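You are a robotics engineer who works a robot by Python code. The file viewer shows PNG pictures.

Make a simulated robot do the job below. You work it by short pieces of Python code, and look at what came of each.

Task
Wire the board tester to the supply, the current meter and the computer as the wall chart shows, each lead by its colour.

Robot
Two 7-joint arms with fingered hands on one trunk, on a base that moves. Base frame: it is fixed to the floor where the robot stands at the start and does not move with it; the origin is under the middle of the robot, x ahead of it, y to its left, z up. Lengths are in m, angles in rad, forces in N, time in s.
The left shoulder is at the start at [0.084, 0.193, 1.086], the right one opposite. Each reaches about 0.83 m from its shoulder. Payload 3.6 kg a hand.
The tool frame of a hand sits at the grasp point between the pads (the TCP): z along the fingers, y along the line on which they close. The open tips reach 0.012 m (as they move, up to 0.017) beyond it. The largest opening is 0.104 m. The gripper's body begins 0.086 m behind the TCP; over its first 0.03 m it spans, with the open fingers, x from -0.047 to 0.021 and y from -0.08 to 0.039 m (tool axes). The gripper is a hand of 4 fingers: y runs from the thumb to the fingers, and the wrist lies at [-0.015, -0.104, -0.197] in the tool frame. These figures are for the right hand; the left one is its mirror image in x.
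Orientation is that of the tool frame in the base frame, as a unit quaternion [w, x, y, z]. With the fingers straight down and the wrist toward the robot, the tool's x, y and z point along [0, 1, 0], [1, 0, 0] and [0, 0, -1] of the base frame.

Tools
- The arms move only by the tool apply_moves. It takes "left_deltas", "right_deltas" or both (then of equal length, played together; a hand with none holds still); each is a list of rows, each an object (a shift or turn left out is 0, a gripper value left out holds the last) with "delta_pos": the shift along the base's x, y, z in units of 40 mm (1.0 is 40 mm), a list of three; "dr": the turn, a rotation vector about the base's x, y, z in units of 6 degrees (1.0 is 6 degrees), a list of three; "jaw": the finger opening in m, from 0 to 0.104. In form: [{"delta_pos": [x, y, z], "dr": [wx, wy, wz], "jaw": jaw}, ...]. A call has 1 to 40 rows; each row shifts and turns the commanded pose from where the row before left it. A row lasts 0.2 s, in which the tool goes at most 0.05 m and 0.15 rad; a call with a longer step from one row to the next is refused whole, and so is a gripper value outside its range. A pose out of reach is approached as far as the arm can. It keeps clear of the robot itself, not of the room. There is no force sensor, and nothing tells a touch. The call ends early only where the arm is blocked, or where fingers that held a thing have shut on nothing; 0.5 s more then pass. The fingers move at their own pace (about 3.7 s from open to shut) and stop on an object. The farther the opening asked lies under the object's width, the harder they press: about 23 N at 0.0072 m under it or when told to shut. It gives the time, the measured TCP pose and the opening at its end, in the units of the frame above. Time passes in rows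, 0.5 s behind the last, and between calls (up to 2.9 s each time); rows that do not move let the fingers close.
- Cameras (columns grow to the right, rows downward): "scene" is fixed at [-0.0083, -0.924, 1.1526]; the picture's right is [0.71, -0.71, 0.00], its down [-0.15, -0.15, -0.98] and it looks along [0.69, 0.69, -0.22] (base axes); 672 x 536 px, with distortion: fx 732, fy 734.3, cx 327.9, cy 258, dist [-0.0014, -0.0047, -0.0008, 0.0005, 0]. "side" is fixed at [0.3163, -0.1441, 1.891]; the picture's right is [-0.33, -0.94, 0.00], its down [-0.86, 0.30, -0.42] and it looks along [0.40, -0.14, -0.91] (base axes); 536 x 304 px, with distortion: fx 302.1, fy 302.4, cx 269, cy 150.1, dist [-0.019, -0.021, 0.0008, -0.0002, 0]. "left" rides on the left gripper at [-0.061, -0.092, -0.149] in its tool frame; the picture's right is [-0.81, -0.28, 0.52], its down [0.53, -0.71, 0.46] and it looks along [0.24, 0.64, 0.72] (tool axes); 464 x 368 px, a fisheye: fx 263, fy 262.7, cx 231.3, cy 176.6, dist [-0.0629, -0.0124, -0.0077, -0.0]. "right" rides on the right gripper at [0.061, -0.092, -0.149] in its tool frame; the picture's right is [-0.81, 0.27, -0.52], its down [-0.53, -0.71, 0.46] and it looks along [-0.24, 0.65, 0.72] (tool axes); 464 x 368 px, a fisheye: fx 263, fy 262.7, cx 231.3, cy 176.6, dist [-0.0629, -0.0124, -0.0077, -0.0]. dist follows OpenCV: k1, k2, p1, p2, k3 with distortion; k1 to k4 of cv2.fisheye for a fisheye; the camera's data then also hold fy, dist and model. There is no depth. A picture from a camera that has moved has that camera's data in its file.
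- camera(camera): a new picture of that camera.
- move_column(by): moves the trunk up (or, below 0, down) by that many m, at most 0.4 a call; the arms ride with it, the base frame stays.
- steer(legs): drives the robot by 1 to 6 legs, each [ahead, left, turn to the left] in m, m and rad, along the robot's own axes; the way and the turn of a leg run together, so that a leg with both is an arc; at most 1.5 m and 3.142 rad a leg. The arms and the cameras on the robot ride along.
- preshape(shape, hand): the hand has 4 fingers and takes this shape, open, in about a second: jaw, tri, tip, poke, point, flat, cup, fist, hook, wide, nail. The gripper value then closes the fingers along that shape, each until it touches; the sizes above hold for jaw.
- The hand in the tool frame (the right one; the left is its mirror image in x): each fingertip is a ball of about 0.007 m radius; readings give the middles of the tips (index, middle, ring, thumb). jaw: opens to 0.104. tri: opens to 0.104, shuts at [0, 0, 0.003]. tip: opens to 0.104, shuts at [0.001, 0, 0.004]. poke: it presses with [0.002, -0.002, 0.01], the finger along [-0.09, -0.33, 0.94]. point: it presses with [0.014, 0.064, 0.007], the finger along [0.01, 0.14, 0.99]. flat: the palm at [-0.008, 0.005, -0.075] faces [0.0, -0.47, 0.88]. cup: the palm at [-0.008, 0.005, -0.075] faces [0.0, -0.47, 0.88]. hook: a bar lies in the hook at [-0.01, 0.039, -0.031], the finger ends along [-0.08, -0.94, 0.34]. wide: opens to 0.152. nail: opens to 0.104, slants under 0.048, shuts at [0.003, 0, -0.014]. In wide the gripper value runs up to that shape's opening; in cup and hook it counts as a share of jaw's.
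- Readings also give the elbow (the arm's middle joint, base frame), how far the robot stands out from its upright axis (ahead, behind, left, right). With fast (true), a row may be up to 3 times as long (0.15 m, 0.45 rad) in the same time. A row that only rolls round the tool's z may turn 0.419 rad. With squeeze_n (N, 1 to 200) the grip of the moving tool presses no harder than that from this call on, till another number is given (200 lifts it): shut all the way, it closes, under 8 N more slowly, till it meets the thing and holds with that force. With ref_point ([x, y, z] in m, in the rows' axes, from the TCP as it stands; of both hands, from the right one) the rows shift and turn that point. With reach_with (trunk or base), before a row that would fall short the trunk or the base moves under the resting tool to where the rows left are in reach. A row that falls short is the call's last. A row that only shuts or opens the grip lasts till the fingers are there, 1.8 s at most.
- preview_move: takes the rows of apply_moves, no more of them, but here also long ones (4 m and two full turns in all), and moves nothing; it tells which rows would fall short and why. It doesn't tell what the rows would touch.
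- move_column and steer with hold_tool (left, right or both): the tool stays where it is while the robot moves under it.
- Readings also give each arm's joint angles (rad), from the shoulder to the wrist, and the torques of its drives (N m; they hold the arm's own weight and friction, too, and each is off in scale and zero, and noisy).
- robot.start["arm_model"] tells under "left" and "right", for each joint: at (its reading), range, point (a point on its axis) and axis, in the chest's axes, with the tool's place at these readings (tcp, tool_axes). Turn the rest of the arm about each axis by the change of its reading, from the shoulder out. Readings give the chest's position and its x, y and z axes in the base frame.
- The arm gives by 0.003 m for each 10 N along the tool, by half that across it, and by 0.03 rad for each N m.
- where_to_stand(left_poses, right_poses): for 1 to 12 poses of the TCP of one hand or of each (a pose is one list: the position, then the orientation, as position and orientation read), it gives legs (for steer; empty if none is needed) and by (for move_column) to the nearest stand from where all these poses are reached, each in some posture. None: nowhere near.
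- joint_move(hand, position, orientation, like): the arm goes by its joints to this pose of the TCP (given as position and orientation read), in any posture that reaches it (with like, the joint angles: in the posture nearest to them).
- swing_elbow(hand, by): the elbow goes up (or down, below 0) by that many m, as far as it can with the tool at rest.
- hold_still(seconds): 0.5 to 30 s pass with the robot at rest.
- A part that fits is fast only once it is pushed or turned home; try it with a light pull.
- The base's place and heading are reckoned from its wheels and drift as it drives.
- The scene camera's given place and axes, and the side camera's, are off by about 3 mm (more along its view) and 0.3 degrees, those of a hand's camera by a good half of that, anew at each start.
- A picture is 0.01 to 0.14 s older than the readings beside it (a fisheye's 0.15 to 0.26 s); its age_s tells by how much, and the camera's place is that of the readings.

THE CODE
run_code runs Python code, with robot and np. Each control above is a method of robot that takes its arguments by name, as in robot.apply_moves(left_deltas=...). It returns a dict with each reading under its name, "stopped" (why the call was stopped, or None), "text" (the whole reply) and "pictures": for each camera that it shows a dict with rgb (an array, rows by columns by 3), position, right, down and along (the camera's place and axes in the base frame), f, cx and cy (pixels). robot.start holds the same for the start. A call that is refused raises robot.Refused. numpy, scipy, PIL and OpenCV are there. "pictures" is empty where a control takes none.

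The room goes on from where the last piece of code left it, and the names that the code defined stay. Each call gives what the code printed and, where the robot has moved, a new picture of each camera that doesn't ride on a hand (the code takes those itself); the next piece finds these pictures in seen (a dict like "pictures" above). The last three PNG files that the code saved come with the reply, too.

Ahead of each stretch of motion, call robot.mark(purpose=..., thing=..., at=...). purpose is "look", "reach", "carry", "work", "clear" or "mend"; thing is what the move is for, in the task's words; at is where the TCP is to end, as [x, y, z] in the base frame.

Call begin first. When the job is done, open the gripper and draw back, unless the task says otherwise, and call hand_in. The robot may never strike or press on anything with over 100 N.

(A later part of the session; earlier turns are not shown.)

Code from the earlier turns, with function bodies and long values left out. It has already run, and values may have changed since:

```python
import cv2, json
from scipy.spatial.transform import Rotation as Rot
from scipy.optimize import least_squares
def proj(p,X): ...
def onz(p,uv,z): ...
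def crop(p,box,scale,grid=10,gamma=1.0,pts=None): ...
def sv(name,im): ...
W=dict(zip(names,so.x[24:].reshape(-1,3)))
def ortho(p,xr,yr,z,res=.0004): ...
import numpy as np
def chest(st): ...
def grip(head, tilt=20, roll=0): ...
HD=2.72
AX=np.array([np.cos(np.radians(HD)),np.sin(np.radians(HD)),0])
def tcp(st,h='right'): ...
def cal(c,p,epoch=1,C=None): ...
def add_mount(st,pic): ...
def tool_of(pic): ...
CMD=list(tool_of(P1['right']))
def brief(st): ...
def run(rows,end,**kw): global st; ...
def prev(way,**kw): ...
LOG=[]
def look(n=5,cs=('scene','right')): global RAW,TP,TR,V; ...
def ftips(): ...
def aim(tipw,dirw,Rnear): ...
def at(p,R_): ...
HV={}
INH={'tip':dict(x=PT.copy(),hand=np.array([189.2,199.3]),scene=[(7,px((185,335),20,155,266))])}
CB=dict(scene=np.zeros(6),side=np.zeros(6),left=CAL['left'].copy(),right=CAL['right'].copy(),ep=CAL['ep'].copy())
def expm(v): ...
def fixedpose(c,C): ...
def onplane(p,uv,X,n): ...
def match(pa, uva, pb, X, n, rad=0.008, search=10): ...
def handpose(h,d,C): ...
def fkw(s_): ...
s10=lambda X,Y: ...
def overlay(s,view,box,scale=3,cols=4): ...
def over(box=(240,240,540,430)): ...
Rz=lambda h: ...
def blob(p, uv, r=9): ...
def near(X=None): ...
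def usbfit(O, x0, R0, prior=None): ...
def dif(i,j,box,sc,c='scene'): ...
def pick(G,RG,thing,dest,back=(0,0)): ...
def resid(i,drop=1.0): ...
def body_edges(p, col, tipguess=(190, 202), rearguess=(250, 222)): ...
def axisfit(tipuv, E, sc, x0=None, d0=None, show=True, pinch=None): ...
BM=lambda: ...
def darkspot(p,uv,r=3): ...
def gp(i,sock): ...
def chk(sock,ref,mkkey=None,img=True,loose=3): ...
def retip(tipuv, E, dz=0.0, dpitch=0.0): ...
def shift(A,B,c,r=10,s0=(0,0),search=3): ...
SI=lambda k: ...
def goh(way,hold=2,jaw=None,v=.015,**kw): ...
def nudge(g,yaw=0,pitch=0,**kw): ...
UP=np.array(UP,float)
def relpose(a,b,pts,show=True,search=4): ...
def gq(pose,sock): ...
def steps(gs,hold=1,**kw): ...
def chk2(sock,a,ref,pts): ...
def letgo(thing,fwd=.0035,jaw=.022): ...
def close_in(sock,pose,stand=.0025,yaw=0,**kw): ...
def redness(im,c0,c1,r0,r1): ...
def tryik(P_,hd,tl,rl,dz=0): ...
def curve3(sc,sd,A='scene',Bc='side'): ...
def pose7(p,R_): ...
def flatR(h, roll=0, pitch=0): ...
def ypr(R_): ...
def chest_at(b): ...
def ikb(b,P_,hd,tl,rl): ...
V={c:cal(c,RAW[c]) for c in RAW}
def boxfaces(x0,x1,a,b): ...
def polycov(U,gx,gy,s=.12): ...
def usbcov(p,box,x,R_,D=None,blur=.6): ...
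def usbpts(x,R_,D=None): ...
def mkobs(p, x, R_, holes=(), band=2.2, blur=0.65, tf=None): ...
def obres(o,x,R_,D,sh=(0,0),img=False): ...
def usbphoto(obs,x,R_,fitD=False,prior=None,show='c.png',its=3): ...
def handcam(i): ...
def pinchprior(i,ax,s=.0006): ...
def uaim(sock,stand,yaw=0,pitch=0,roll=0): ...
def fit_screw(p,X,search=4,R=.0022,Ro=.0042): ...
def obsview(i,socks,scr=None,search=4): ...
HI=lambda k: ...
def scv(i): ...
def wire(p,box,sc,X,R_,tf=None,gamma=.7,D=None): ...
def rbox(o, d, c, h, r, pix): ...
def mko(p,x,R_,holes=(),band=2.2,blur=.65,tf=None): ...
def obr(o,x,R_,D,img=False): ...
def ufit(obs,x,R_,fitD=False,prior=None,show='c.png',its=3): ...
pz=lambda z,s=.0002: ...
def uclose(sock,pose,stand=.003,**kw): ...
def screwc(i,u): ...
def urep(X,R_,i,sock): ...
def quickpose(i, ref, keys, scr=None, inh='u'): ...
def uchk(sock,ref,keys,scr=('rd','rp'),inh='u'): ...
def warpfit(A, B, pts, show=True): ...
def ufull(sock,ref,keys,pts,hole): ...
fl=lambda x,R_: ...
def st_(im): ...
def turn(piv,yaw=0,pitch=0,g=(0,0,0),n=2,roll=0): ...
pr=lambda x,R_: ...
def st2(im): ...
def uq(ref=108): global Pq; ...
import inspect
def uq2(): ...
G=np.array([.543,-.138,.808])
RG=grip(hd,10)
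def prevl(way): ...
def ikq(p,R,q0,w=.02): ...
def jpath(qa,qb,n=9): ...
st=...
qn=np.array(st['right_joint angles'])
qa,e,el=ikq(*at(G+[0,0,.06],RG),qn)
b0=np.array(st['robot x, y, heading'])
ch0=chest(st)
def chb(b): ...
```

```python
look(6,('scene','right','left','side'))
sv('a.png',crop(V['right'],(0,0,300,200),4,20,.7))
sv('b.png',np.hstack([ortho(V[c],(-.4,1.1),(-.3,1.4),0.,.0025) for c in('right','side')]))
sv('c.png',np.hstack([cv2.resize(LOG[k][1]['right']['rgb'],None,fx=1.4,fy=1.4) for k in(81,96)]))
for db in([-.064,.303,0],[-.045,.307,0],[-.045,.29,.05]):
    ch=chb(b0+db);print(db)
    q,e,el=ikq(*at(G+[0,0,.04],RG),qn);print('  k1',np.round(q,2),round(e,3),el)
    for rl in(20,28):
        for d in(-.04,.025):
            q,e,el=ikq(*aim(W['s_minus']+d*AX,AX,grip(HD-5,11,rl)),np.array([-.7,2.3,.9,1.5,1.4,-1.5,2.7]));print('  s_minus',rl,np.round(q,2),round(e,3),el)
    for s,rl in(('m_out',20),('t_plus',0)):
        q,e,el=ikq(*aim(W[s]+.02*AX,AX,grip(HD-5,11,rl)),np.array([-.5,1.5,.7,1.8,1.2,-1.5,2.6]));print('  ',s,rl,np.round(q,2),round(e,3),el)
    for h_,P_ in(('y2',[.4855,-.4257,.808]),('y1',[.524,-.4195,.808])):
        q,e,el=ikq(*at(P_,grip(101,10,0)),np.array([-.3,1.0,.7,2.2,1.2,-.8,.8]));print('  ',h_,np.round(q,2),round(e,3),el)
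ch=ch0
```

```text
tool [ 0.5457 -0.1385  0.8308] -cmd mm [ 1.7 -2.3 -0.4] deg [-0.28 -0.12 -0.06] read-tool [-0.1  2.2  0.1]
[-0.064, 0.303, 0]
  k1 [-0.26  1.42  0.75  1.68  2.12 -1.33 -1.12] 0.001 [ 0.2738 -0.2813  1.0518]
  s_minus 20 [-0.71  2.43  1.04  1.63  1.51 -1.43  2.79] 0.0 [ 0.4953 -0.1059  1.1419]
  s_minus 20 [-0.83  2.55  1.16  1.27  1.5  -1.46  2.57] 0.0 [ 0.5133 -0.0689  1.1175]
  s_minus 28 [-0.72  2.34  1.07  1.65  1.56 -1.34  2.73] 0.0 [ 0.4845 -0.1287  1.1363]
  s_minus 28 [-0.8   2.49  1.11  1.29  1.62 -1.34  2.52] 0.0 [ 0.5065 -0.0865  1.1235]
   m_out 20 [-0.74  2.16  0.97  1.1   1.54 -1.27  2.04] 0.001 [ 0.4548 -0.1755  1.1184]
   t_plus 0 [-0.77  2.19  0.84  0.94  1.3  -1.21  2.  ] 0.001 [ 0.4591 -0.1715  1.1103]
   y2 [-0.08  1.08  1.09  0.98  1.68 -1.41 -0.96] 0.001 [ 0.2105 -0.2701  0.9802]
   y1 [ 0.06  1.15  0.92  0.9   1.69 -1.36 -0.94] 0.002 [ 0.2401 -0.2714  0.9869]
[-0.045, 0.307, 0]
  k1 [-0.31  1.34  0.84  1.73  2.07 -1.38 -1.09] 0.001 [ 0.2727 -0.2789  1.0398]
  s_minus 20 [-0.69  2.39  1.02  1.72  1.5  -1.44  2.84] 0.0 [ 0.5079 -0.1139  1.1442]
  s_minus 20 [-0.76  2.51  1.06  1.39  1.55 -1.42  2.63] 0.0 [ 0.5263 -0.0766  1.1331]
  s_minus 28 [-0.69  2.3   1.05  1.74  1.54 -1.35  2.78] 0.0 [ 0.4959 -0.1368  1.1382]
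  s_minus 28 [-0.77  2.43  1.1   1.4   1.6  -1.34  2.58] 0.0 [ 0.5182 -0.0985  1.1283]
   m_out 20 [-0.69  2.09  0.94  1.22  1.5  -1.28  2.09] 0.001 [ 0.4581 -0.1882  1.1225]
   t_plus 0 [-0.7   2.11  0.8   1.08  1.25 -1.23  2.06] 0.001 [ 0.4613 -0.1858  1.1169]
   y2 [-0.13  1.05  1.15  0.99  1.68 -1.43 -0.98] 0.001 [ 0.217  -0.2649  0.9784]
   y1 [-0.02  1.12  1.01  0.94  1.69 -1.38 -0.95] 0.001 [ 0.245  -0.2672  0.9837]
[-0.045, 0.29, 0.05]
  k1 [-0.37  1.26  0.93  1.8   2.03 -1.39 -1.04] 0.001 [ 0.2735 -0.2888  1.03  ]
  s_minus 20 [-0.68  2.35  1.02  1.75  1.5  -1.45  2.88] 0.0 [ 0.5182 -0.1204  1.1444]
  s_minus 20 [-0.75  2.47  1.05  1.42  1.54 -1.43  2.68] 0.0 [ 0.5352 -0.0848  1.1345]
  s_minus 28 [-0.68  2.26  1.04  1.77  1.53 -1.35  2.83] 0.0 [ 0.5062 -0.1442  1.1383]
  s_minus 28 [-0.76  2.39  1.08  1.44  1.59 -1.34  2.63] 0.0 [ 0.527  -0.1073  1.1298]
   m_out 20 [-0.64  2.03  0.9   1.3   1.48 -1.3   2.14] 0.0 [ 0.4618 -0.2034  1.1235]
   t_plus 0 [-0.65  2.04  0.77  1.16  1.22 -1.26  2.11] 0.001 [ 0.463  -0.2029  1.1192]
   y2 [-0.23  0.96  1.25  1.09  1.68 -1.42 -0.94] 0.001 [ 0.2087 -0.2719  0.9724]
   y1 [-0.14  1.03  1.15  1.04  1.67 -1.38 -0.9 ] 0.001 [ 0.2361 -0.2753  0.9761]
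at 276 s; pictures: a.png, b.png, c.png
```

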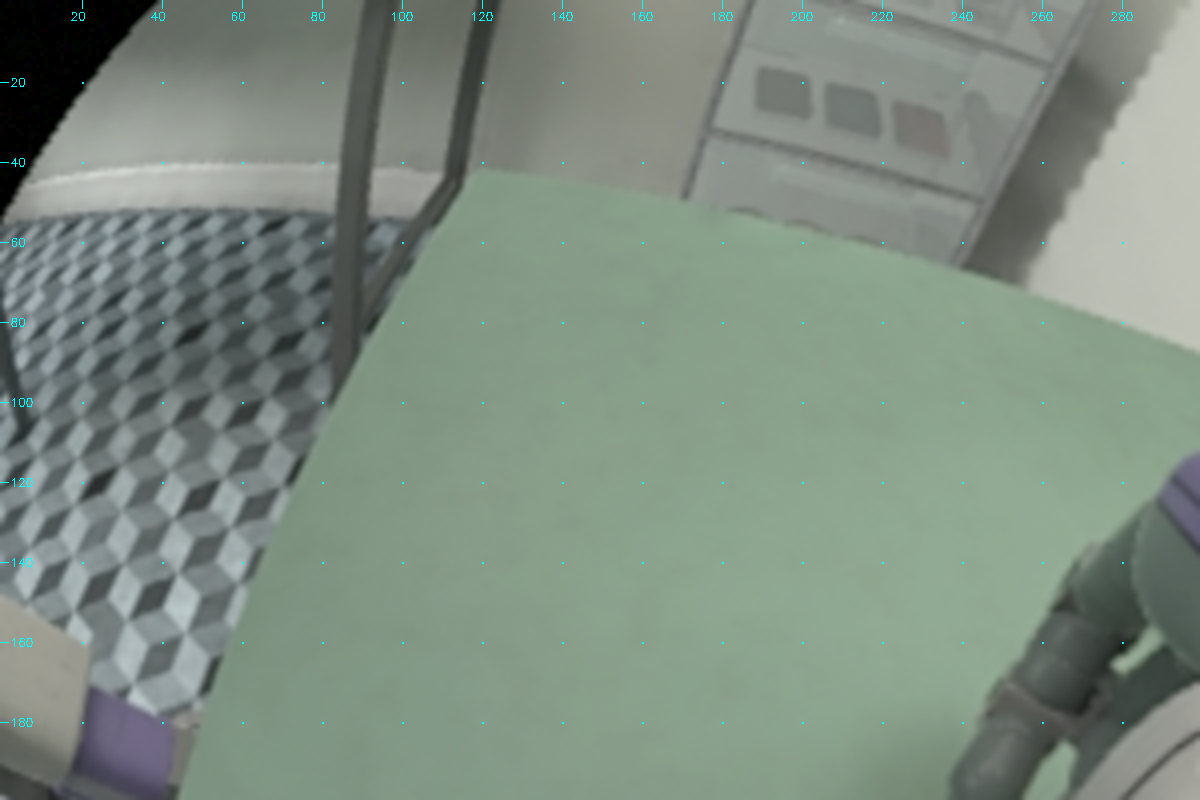

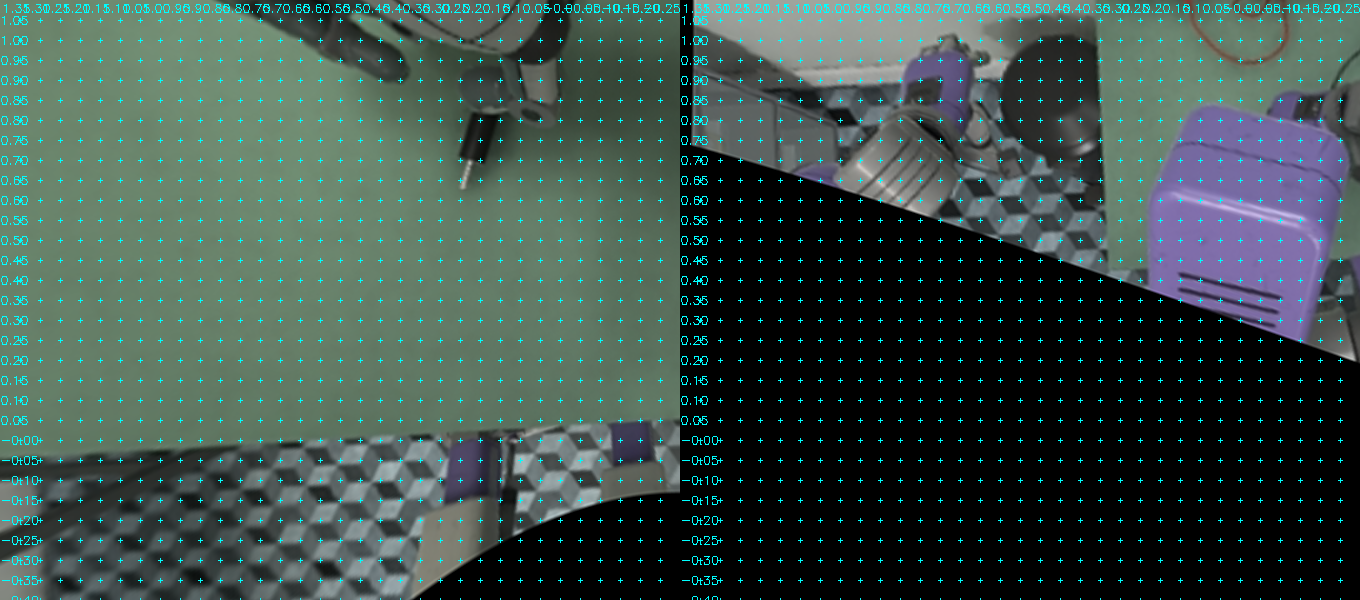

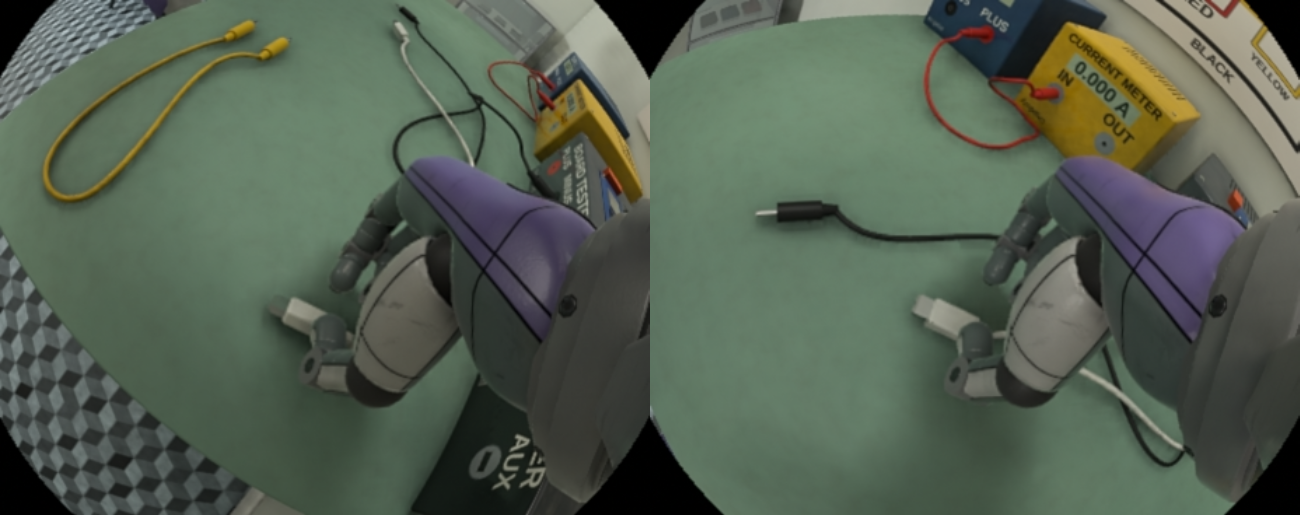

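```python
print(onz(V['right'],(5,109),0),onz(V['right'],(84,99),0),onz(V['right'],(60,52),0))
def ov(k,c='right'):
    return cv2.resize(LOG[k][1][c]['rgb'],None,fx=.9,fy=.9)
# which logged views look toward the stand?
cand=[]
for k,(s_,r_) in enumerate(LOG):
    for c in('left','right'):
        if c in r_:
            p=r_[c];d=np.array([0.,.8,.6])-p['position'];d/=np.linalg.norm(d)
            if d@p['along']>.55: cand.append((k,c,round(float(d@p['along']),2),np.round(proj(p,np.array([0.,.8,.6])))))
print(cand)
```

```text
[-0.555   0.6376  0.    ] [-0.0121  0.8233  0.    ] [-0.4654  1.2765  0.    ]
[(36, 'right', 0.66, array([66., 44.])), (37, 'right', 0.66, array([66., 44.])), (38, 'right', 0.77, array([82., 87.])), (69, 'right', 0.78, array([369., 282.])), (70, 'right', 0.78, array([369., 282.])), (71, 'right', 0.78, array([369., 282.])), (72, 'right', 0.78, array([369., 282.])), (73, 'right', 0.62, array([421., 294.])), (81, 'right', 0.67, array([260., -28.])), (82, 'right', 0.66, array([262., -31.])), (83, 'right', 0.67, array([260., -29.])), (123, 'right', 0.62, array([91.,  5.])), (124, 'right', 0.62, array([91.,  5.]))]
at 276 s; pictures: none, as the robot has not moved
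```

```python
sv('a.png',np.hstack([crop(LOG[k][1]['right'],(0,0,200,200),3,20,.7) for k in(36,38)]))
```

```text
at 276 s; pictures: a.png
```

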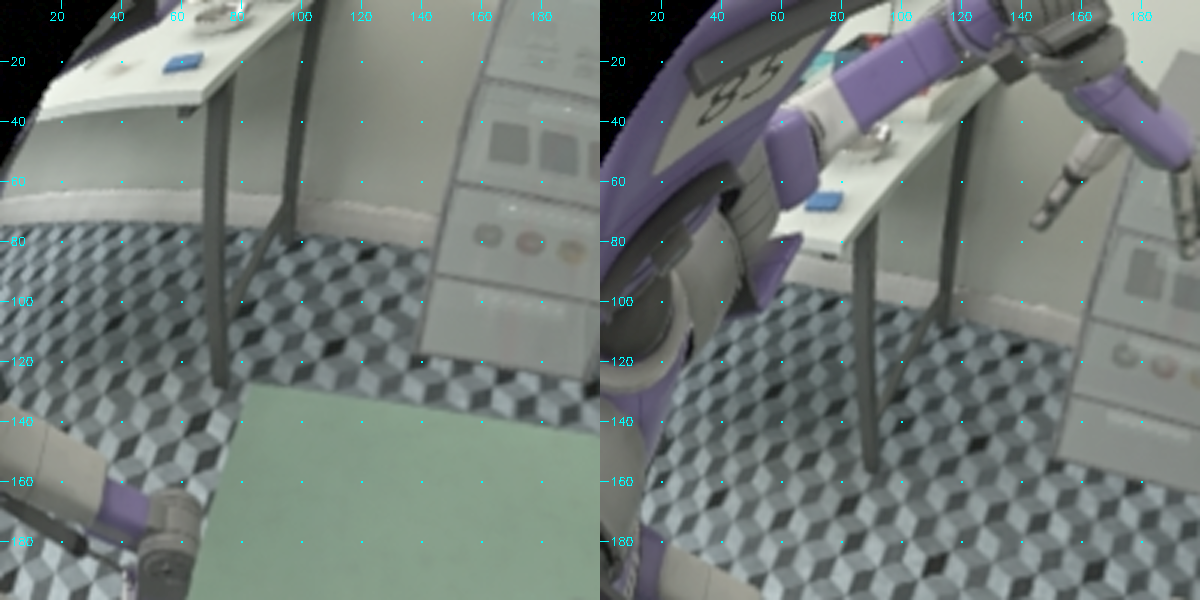

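```python
a,b=LOG[36][1]['right'],LOG[38][1]['right']
print('foot',onz(a,(73,129),0),onz(b,(90,157),0),'cab',onz(a,(138,117),0))
for z in(.74,.8): print(onz(a,(67,31),z),onz(b,(81,81),z))
zt=.8062
tip=onz(V['right'],(177.3,220.6),zt);bf=onz(V['right'],(194.2,228.7),zt);br=onz(V['right'],(218.3,240.0),zt)
ts=onz(V['scene'],(182.2,358.6),zt);es=onz(V['scene'],(219.3,353.4),zt)
print(tip,bf,br,np.degrees(np.arctan2(*(tip-br)[1::-1])),np.linalg.norm(tip-bf),'|',ts,es,np.degrees(np.arctan2(*(ts-es)[1::-1])))
```

```text
foot [0.024 0.816 0.   ] [0.0229 0.8221 0.    ] cab [0.4163 1.0146 0.    ]
[0.0668 0.6682 0.74  ] [0.0676 0.6775 0.74  ]
[0.1291 0.5499 0.8   ] [0.1103 0.6062 0.8   ]
[ 0.5102 -0.1316  0.8062] [ 0.524  -0.1357  0.8062] [ 0.5438 -0.1419  0.8062] 163.00917609574887 0.014410093311725965 | [ 0.5104 -0.1275  0.8062] [ 0.5576 -0.1463  0.8062] 158.25552204475824
at 276 s; pictures: none, as the robot has not moved
```

```python
robot.mark(purpose='reach',thing='free plug of the black lead',at=at(G,RG)[0].tolist())
iA=len(LOG)-1
st=robot.steer(legs=[[.022,.292,.05]],hold_tool='right');brief(st);print(st['robot x, y, heading'],st['right_elbow'])
if st['stopped']: print(st['text'])
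look(10,('scene','right','left','side'));iB=len(LOG)-1;print(iA,iB)
sv('a.png',np.hstack([crop(HI(k),(0,0,464,368),1.4,40,.8) for k in(iA,iB)]))
sv('b.png',crop(V['right'],(165,200,245,260),12,5,.6))
sv('c.png',cv2.resize(V['left']['rgb'],None,fx=2,fy=2,interpolation=cv2.INTER_CUBIC))
```

```text
t 282.8 stopped None pos [0.5407, -0.127, 0.832] w 0.0223 q [-0.093, 1.182, 0.773, 1.794, 1.925, -1.497, -0.998] tips [0.0023, 0.0192, -0.0133] [0.0018, -0.0194, -0.015] tq [3.94, 7.91, 10.5, 2.42, 0.63, 0.09, 0.03] chest [0.1715, 0.2092, 1.0979]
[0.1088, 0.1919, 0.259] [0.2723, -0.2705, 0.9945]
tool [ 0.541  -0.1263  0.8318] -cmd mm [-3.   9.9  0.6] deg [-0.05 -0.32  0.12] read-tool [-0.3 -0.7  0.2]
124 125
at 283 s; pictures: scene, side, a.png, b.png, c.png
```

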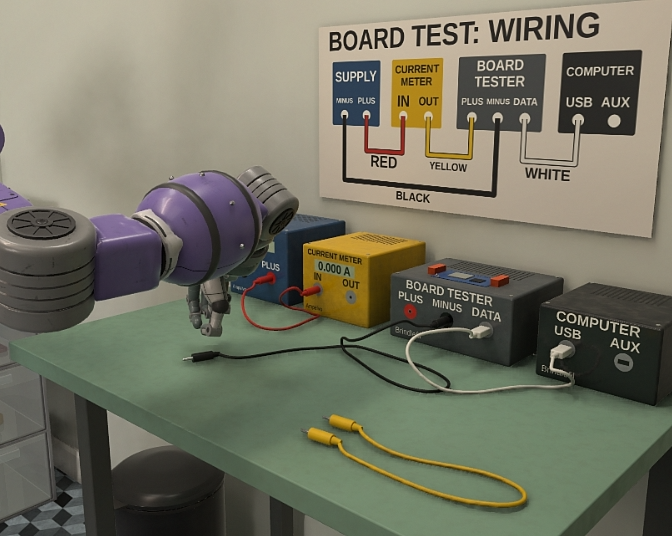

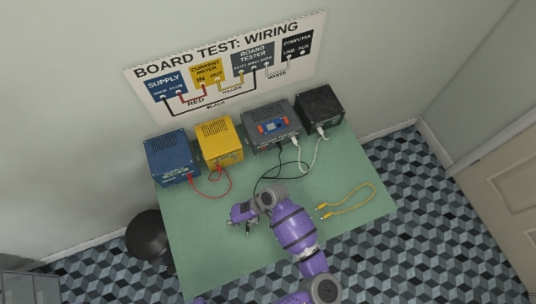

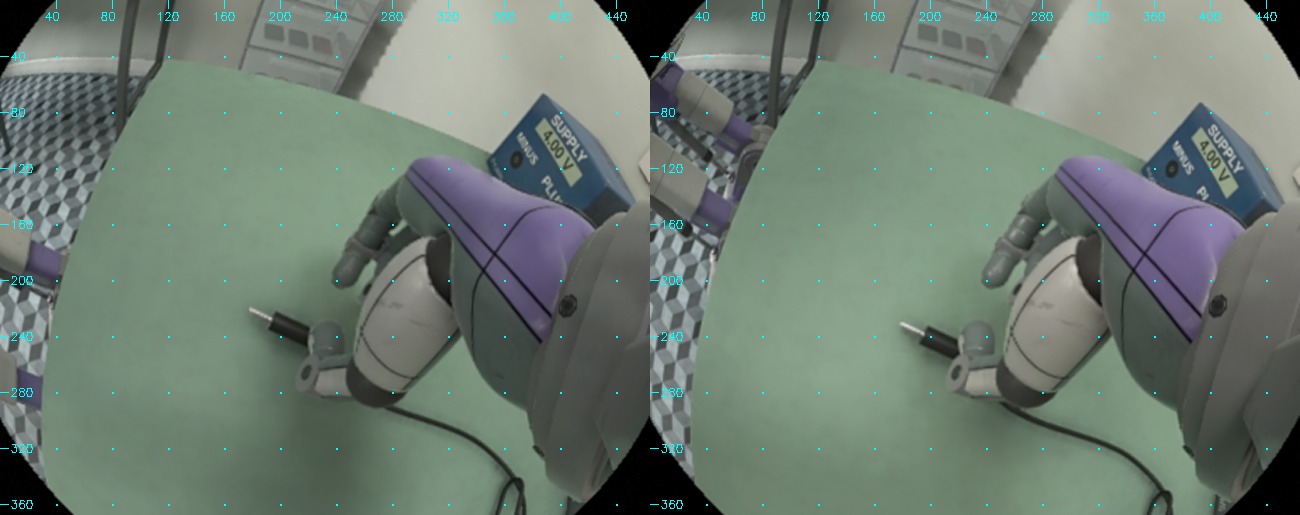

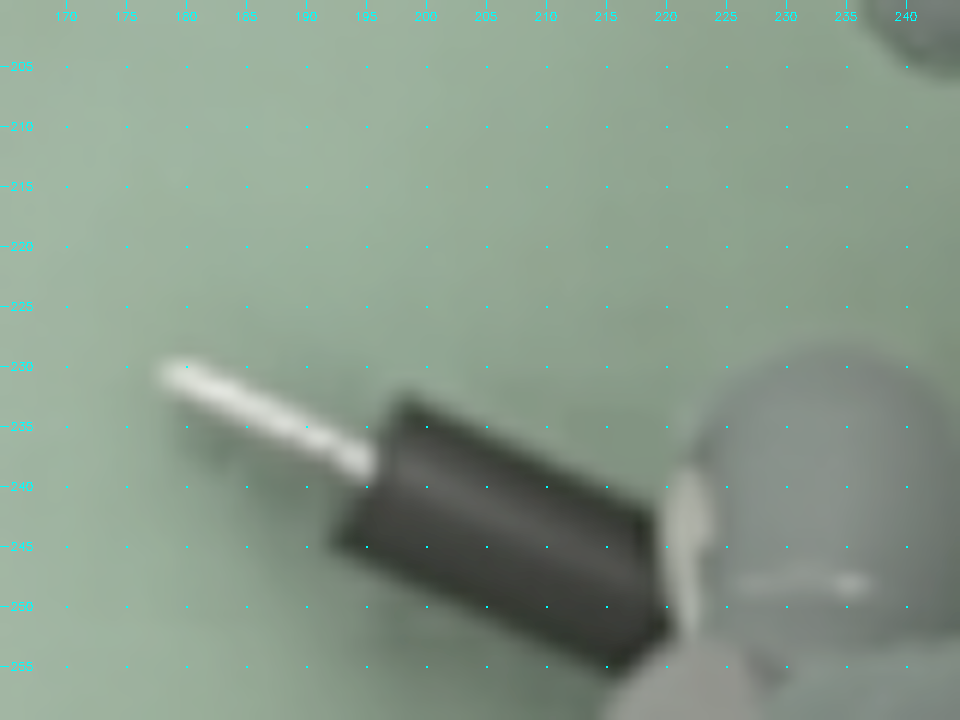

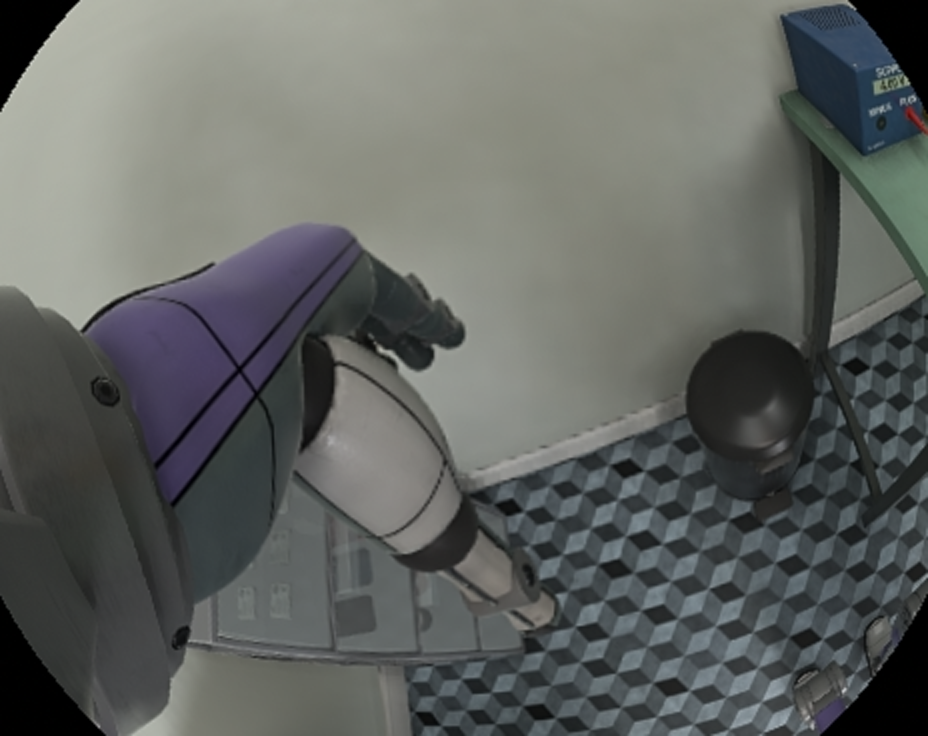

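```python
print(robot.preview_move(right_deltas=[dict(delta_pos=[0,0,0])])['text']);print(np.round(TP+np.array(st['right_fingertips'])@TR.T,4))
print(CB['ep'],np.array(HV[10]['pic']['position'])-LOG[10][1]['right']['position'],HV[10]['tcp'][0]-tcp(LOG[10][0])[0],HV[10]['fk'][0]-fkw(LOG[10][0])[0])
pa=cal('right',LOG[iA][1]['right']);pb=V['right']
fe=[((186,225),zt,UP,.012),((200,231),zt,UP,.009),((117,42),.801,UP,.03)]
X=[];U=[]
for uv,z,n,r in fe:
    x=onz(pa,uv,z);u,c=match(pa,np.array(uv,float),pb,x,n,r,6);print(x,u-proj(pb,x),c);X.append(x);U.append(u)
for uv in((368,113),(376,106),(399,107),(409,97)):
    x=onplane(pa,uv,W['s_minus'],AX);u,c=match(pa,np.array(uv,float),pb,x,-AX,.012,6);print(x,u-proj(pb,x),c);X.append(x);U.append(u)
for uv in((196,22),(229,32)):
    x=onplane(pa,uv,np.array([.42,1.01,0]),np.array([0,1.,0]));u,c=match(pa,np.array(uv,float),pb,x,np.array([0,-1.,0]),.05,6);print(x,u-proj(pb,x),c);X.append(x);U.append(u)
X=np.array(X);U=np.array(U);c0=np.array([.75,-.1,0])
r=least_squares(lambda v:np.r_[(proj(pb,(X-c0)@expm(v[3:]).T+c0+v[:3])-U).ravel()],np.zeros(6),x_scale=.001);print(r.x,np.round(r.fun,2))
print('shift at plug',(X[0]-c0)@expm(r.x[3:]).T+c0+r.x[:3]-X[0],'at socket',(X[3]-c0)@expm(r.x[3:]).T+c0+r.x[:3]-X[3])
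```

```text
every row is in reach
right fingertips at the last pose, as now bent (base frame): [[0.547, -0.108, 0.844], [0.556, -0.135, 0.876], [0.572, -0.143, 0.882], [0.536, -0.145, 0.846]]
[[ 0.5465 -0.1079  0.8453]
 [ 0.5559 -0.1347  0.8767]
 [ 0.5713 -0.143   0.8835]
 [ 0.5361 -0.1451  0.8469]]
[0.0011 0.0001 0.0028] [ 0.001  -0.0004  0.    ] [ 0.0012 -0.0005  0.    ] [ 0.0012 -0.0005  0.    ]
[ 0.5173 -0.1339  0.8062] [-3.0399 -5.7567] 0.9854623079299927
[ 0.5287 -0.1368  0.8062] [-3.0178 -5.6252] 0.9808215498924255
[0.3794 0.1137 0.801 ] [ 1.8633 -5.7854] 0.9758877158164978
[0.7783 0.0835 0.8432] [ 0.1567 -0.848 ] 0.9753122925758362
[0.7785 0.0808 0.8639] [ 0.2465 -0.9749] 0.9733120799064636
[0.7803 0.0446 0.8999] [ 0.224  -0.7546] 0.9788351058959961
[0.7803 0.0433 0.9249] [ 0.3208 -0.6212] 0.9786514639854431
[0.4804 1.01   0.5065] [ 1.8798 -1.861 ] 0.9946841597557068
[0.6518 1.01   0.5051] [ 1.9477 -1.3596] 0.9852378368377686
[-0.0127  0.0065  0.0007  0.007   0.012  -0.0104] [ 0.02 -0.4   0.05 -0.15 -0.52  0.47  0.11 -0.02  0.14  0.2   0.19  0.18  0.23  0.19  0.01 -0.17 -0.26 -0.13]
shift at plug [-0.0034  0.0033  0.0032] at socket [-0.0007  0.0003  0.0016]
at 283 s; pictures: scene, side
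```

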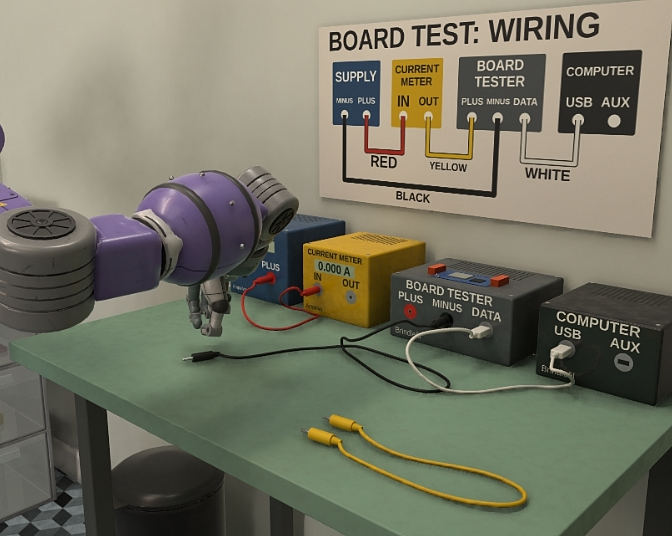

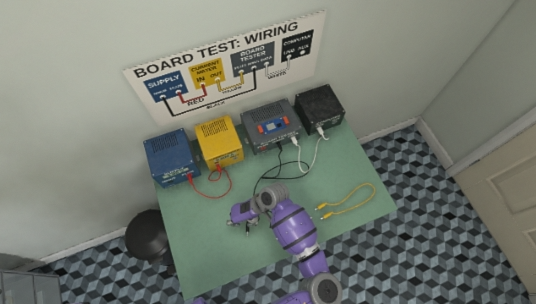

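```python
ims=[]
for k in(iA,iB):
    tp,tr=tool_of(LOG[k][1]['right']);tp2,tr2=tcp(LOG[k][0]);tp3,tr3=fkw(LOG[k][0])
    F=tp+np.array(LOG[k][0]['right_fingertips'])[[0,3]]@tr.T
    print(k,tp,tp2,tp3,np.round(Rot.from_matrix(tr2@tr.T).as_rotvec(),4),np.round(Rot.from_matrix(tr3@tr.T).as_rotvec(),4),F,proj(scv(k),F))
    ims.append(crop(scv(k),(178,312,232,366),12,5,.6,proj(scv(k),F)))
sv('a.png',np.hstack(ims))
print([ (np.round(s[0],2).tolist(),round(s[1],2)) for s in [shift(SI(iA),SI(iB),c,r) for c,r in[((200,324),5),((214,331),6),((199,310),6)]]])
print({k:np.round(h['x']*1e3,1) for k,h in INH.items()})
```

```text
124 [ 0.5457 -0.1385  0.8308] [ 0.5456 -0.1363  0.8309] [ 0.5449 -0.1365  0.8308] [ 0.0008  0.0003 -0.0003] [0.0016 0.0003 0.0004] [[ 0.5513 -0.1201  0.8442]
 [ 0.5407 -0.1572  0.846 ]] [[203.1258 323.4845]
 [212.9238 330.0371]]
125 [ 0.541  -0.1263  0.8318] [ 0.5407 -0.127   0.832 ] [ 0.5391 -0.1265  0.831 ] [ 0.0005  0.0011 -0.0015] [-0.0009  0.0008 -0.0014] [[ 0.5465 -0.1079  0.8453]
 [ 0.5361 -0.1451  0.8469]] [[195.034  321.5331]
 [204.5962 328.1103]]
[([-5.12, -1.17], np.float64(0.91)), ([-0.56, -0.41], np.float64(0.41)), ([-5.33, -1.24], np.float64(0.91))]
{'tip': array([36.5, -4. , -5.8]), 'pip': array([-16.9,  49.1, -43.6]), 'dip': array([-15.9,  32.7, -23.5]), 'rpip': array([-66.4,  43.1, -52.7]), 'th1': array([  0.6, -58.7,   1.8]), 'ix1': array([-0.1, 57.6,  3. ]), 'th0': array([ -0.6, -57.2,   1.7]), 'pipA': array([ -5. ,  39.5, -36.6]), 'kn52': array([-24.5,  34.3, -73.9]), 'uth': array([ -8.6, -34.5, -19.1]), 'urd': array([-31.8,  -8.4, -47.2]), 'urp': array([-36.8,  15.9, -35. ]), 'uip': array([ -5.4,  42.8, -37.2])}
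at 283 s; pictures: a.png
```

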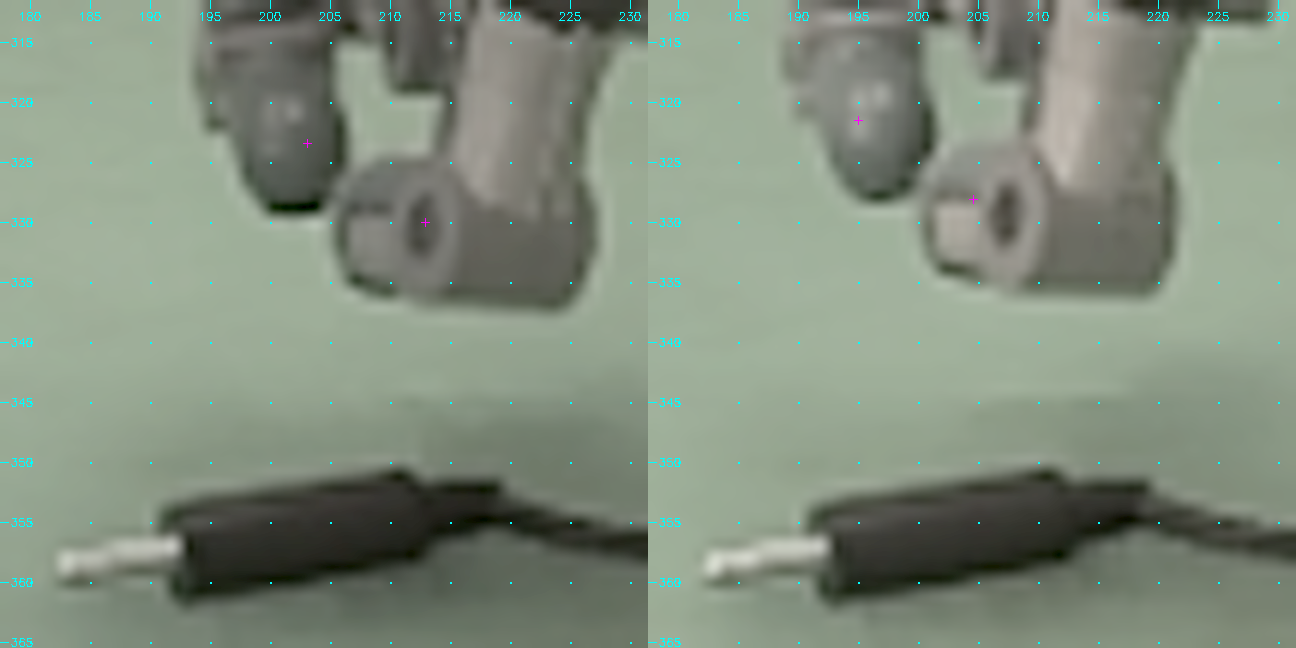

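```python
CMD[:]=[TP+[.0003,0,-.0011],RG]
z=zt+.001
tip=onz(V['right'],(178.2,230.5),z);bf=onz(V['right'],(195.3,238.4),z);br=onz(V['right'],(217.3,248.8),z)
hd=np.degrees(np.arctan2(*(tip-br)[1::-1]));print(tip,bf,br,hd)
hd=(hd+163)/2;a=np.array([np.cos(np.radians(hd)),np.sin(np.radians(hd)),0])
G=br+a*((tip-br)@a-.0335)+(CMD[0]-TP);G[2]=.808;RG=grip(hd,10);print(G)
robot.mark(purpose='reach',thing='free plug of the black lead',at=at(G,RG)[0].tolist())
goh([at(G+[0,0,.018],RG),at(G,RG)],hold=0,v=.015)
look(6);near();print(ftips())
```

```text
[ 0.5071 -0.1275  0.8072] [ 0.5208 -0.1314  0.8072] [ 0.5387 -0.1371  0.8072] 163.11540087141407
[ 0.5395 -0.1372  0.808 ]
t 284.2 stopped None pos [0.5416, -0.1349, 0.7938] w 0.0223 q [-0.08, 1.164, 0.67, 1.735, 1.902, -1.44, -1.091] tips [0.003, 0.0171, -0.0132] [0.0018, -0.0194, -0.015] tq [4.41, 8.5, 10.15, 2.89, 0.57, 0.13, 0.05] chest [0.1717, 0.2094, 1.0979]
tool [ 0.5413 -0.1354  0.7924] -cmd mm [ 0.8  0.1 -0.8] deg [-0.13 -0.26  0.04] read-tool [0.3 0.5 1.4]
[[ 0.5455 -0.1188  0.8059]
 [ 0.5363 -0.1541  0.8075]]
at 284 s; pictures: scene, side, c.png
```

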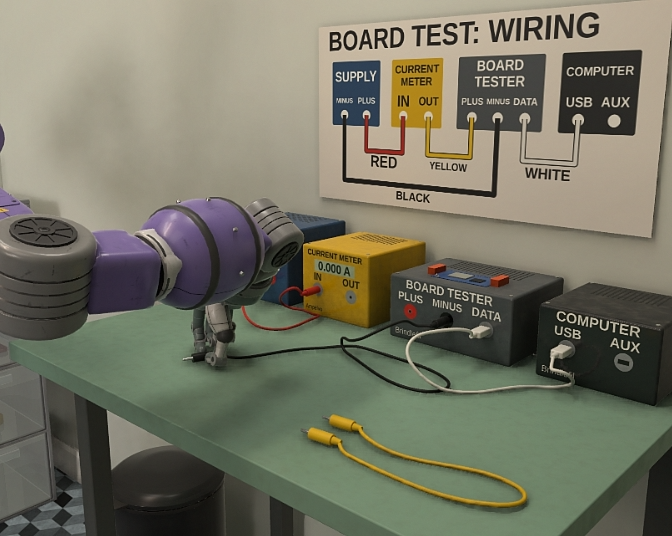

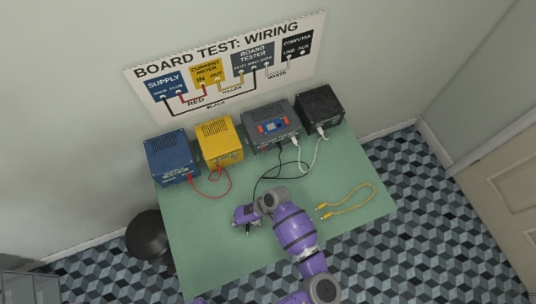

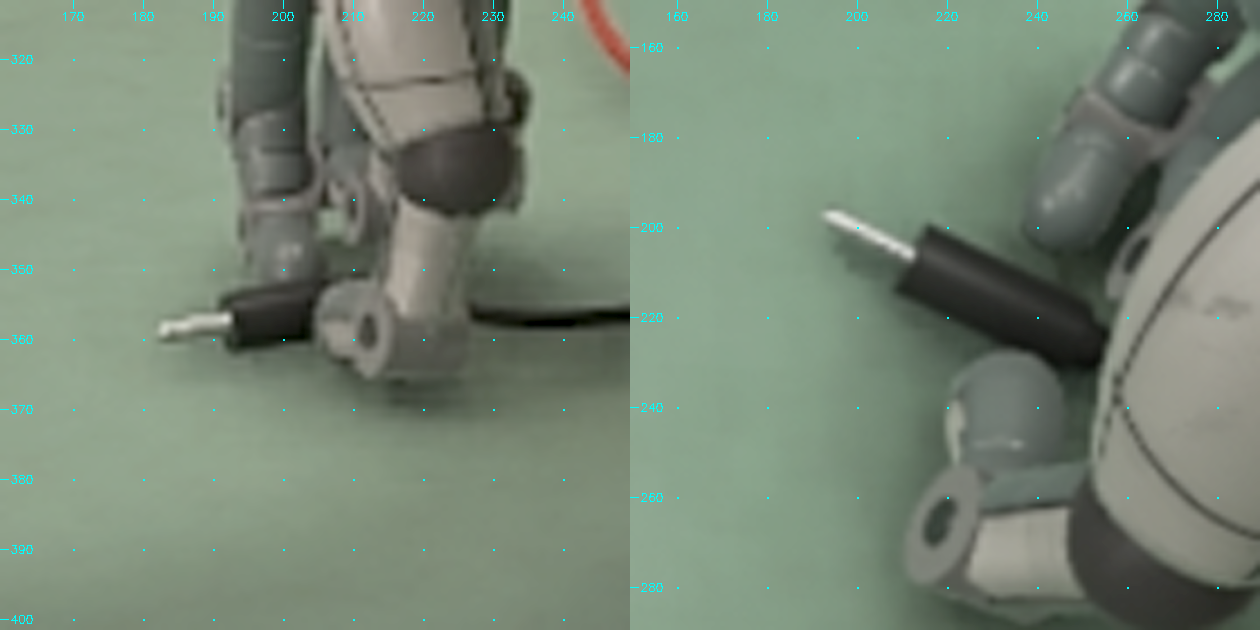

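```python
dest=aim(W['s_minus']-.04*AX,AX,grip(HD-5,11,26))
run([dict(jaw=0.0)],list(CMD),squeeze_n=5)
robot.mark(purpose='carry',thing='black lead to the supply MINUS socket',at=dest[0].tolist())
run([dict(delta_pos=[0,0,.2])]*3,[CMD[0]+[0,0,.024],CMD[1]])
look(6);near();print(len(LOG)-1)
way=[at([.575,-.07,.86],grip(115,10,5)),at([.64,.04,.868],grip(45,10,18)),dest]
prev(way)
prevl(way+[aim(W['s_minus']+.025*AX,AX,grip(HD-5,11,26))])
```

```text
t 285.7 stopped None pos [0.5417, -0.1349, 0.794] w 0.0072 q [-0.08, 1.164, 0.672, 1.735, 1.902, -1.44, -1.091] tips [0.0041, 0.0092, -0.0144] [0.0027, -0.0131, -0.0155] tq [4.33, 8.25, 10.33, 2.72, 0.66, 0.08, 0.03] chest [0.1717, 0.2094, 1.0979]
t 286.8 stopped None pos [0.5401, -0.135, 0.8171] w 0.0071 q [-0.084, 1.166, 0.747, 1.765, 1.911, -1.496, -1.04] tips [0.0041, 0.0092, -0.0144] [0.0027, -0.0131, -0.0155] tq [4.63, 8.61, 10.16, 2.25, 0.75, 0.08, 0.02] chest [0.1717, 0.2094, 1.0979]
tool [ 0.5404 -0.1346  0.8182] -cmd mm [-0.1  0.8  1. ] deg [-0.1  -0.36  0.07] read-tool [-0.3 -0.4 -1.1]
127
25 every row is in reach
right fingertips at the last pose, as now bent (base frame): [[0.705, 0.064, 0.841], [0.687, 0.058, 0.883], [0.669, 0.059, 0.888], [0.705, 0.084, 0.852]]
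11 every row is in reach
right fingertips at the last pose, as now bent (base frame): [[0.77, 0.068, 0.841], [0.752, 0.062, 0.883], [0.734, 0.062, 0.888], [0.77, 0.087, 0.852]]
at 287 s; pictures: scene, side, c.png
```

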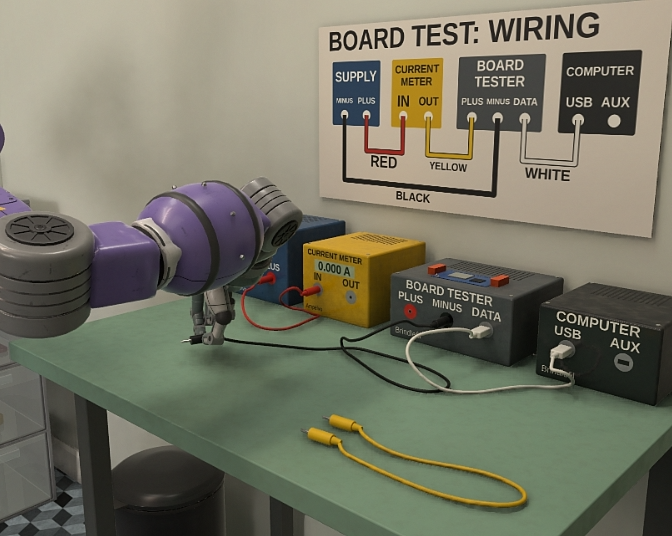

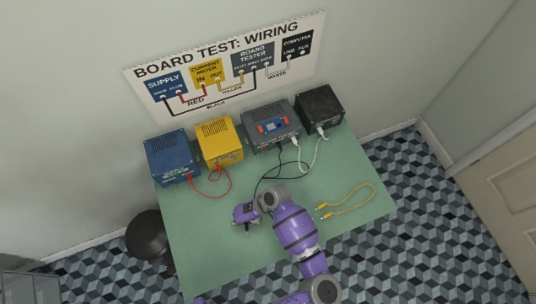

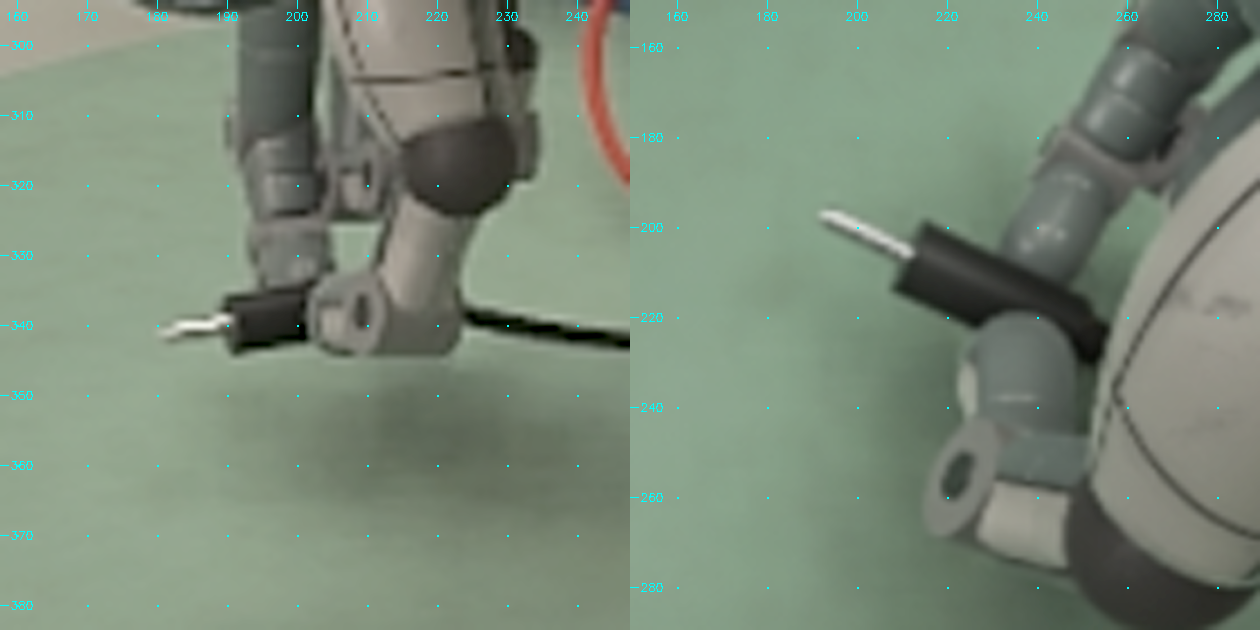

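```python
way=[at([.565,-.06,.862],grip(115,10,5)),at([.635,.055,.868],grip(45,10,18)),dest]
goh(way,hold=1,v=.03,squeeze_n=8)
look(10,('scene','right','left','side'));i=len(LOG)-1;print(i);over((160,200,480,410));near()
```

```text
t 292.4 stopped None pos [0.7043, 0.0776, 0.8321] w 0.0054 q [-0.525, 2.344, 0.803, 1.756, 1.627, -1.243, 2.806] tips [0.0034, 0.0076, -0.0124] [0.003, -0.0136, -0.0166] tq [15.16, 1.7, 9.0, -0.95, -0.3, -0.2, 0.06] chest [0.1718, 0.2094, 1.0975]
tool [0.7054 0.0784 0.832 ] -cmd mm [ 0.9 -0.5  0.3] deg [-0.03  0.18  0.18] read-tool [-1.1 -0.8  0.1]
128
at 292 s; pictures: scene, side, a.png, b.png, c.png
```

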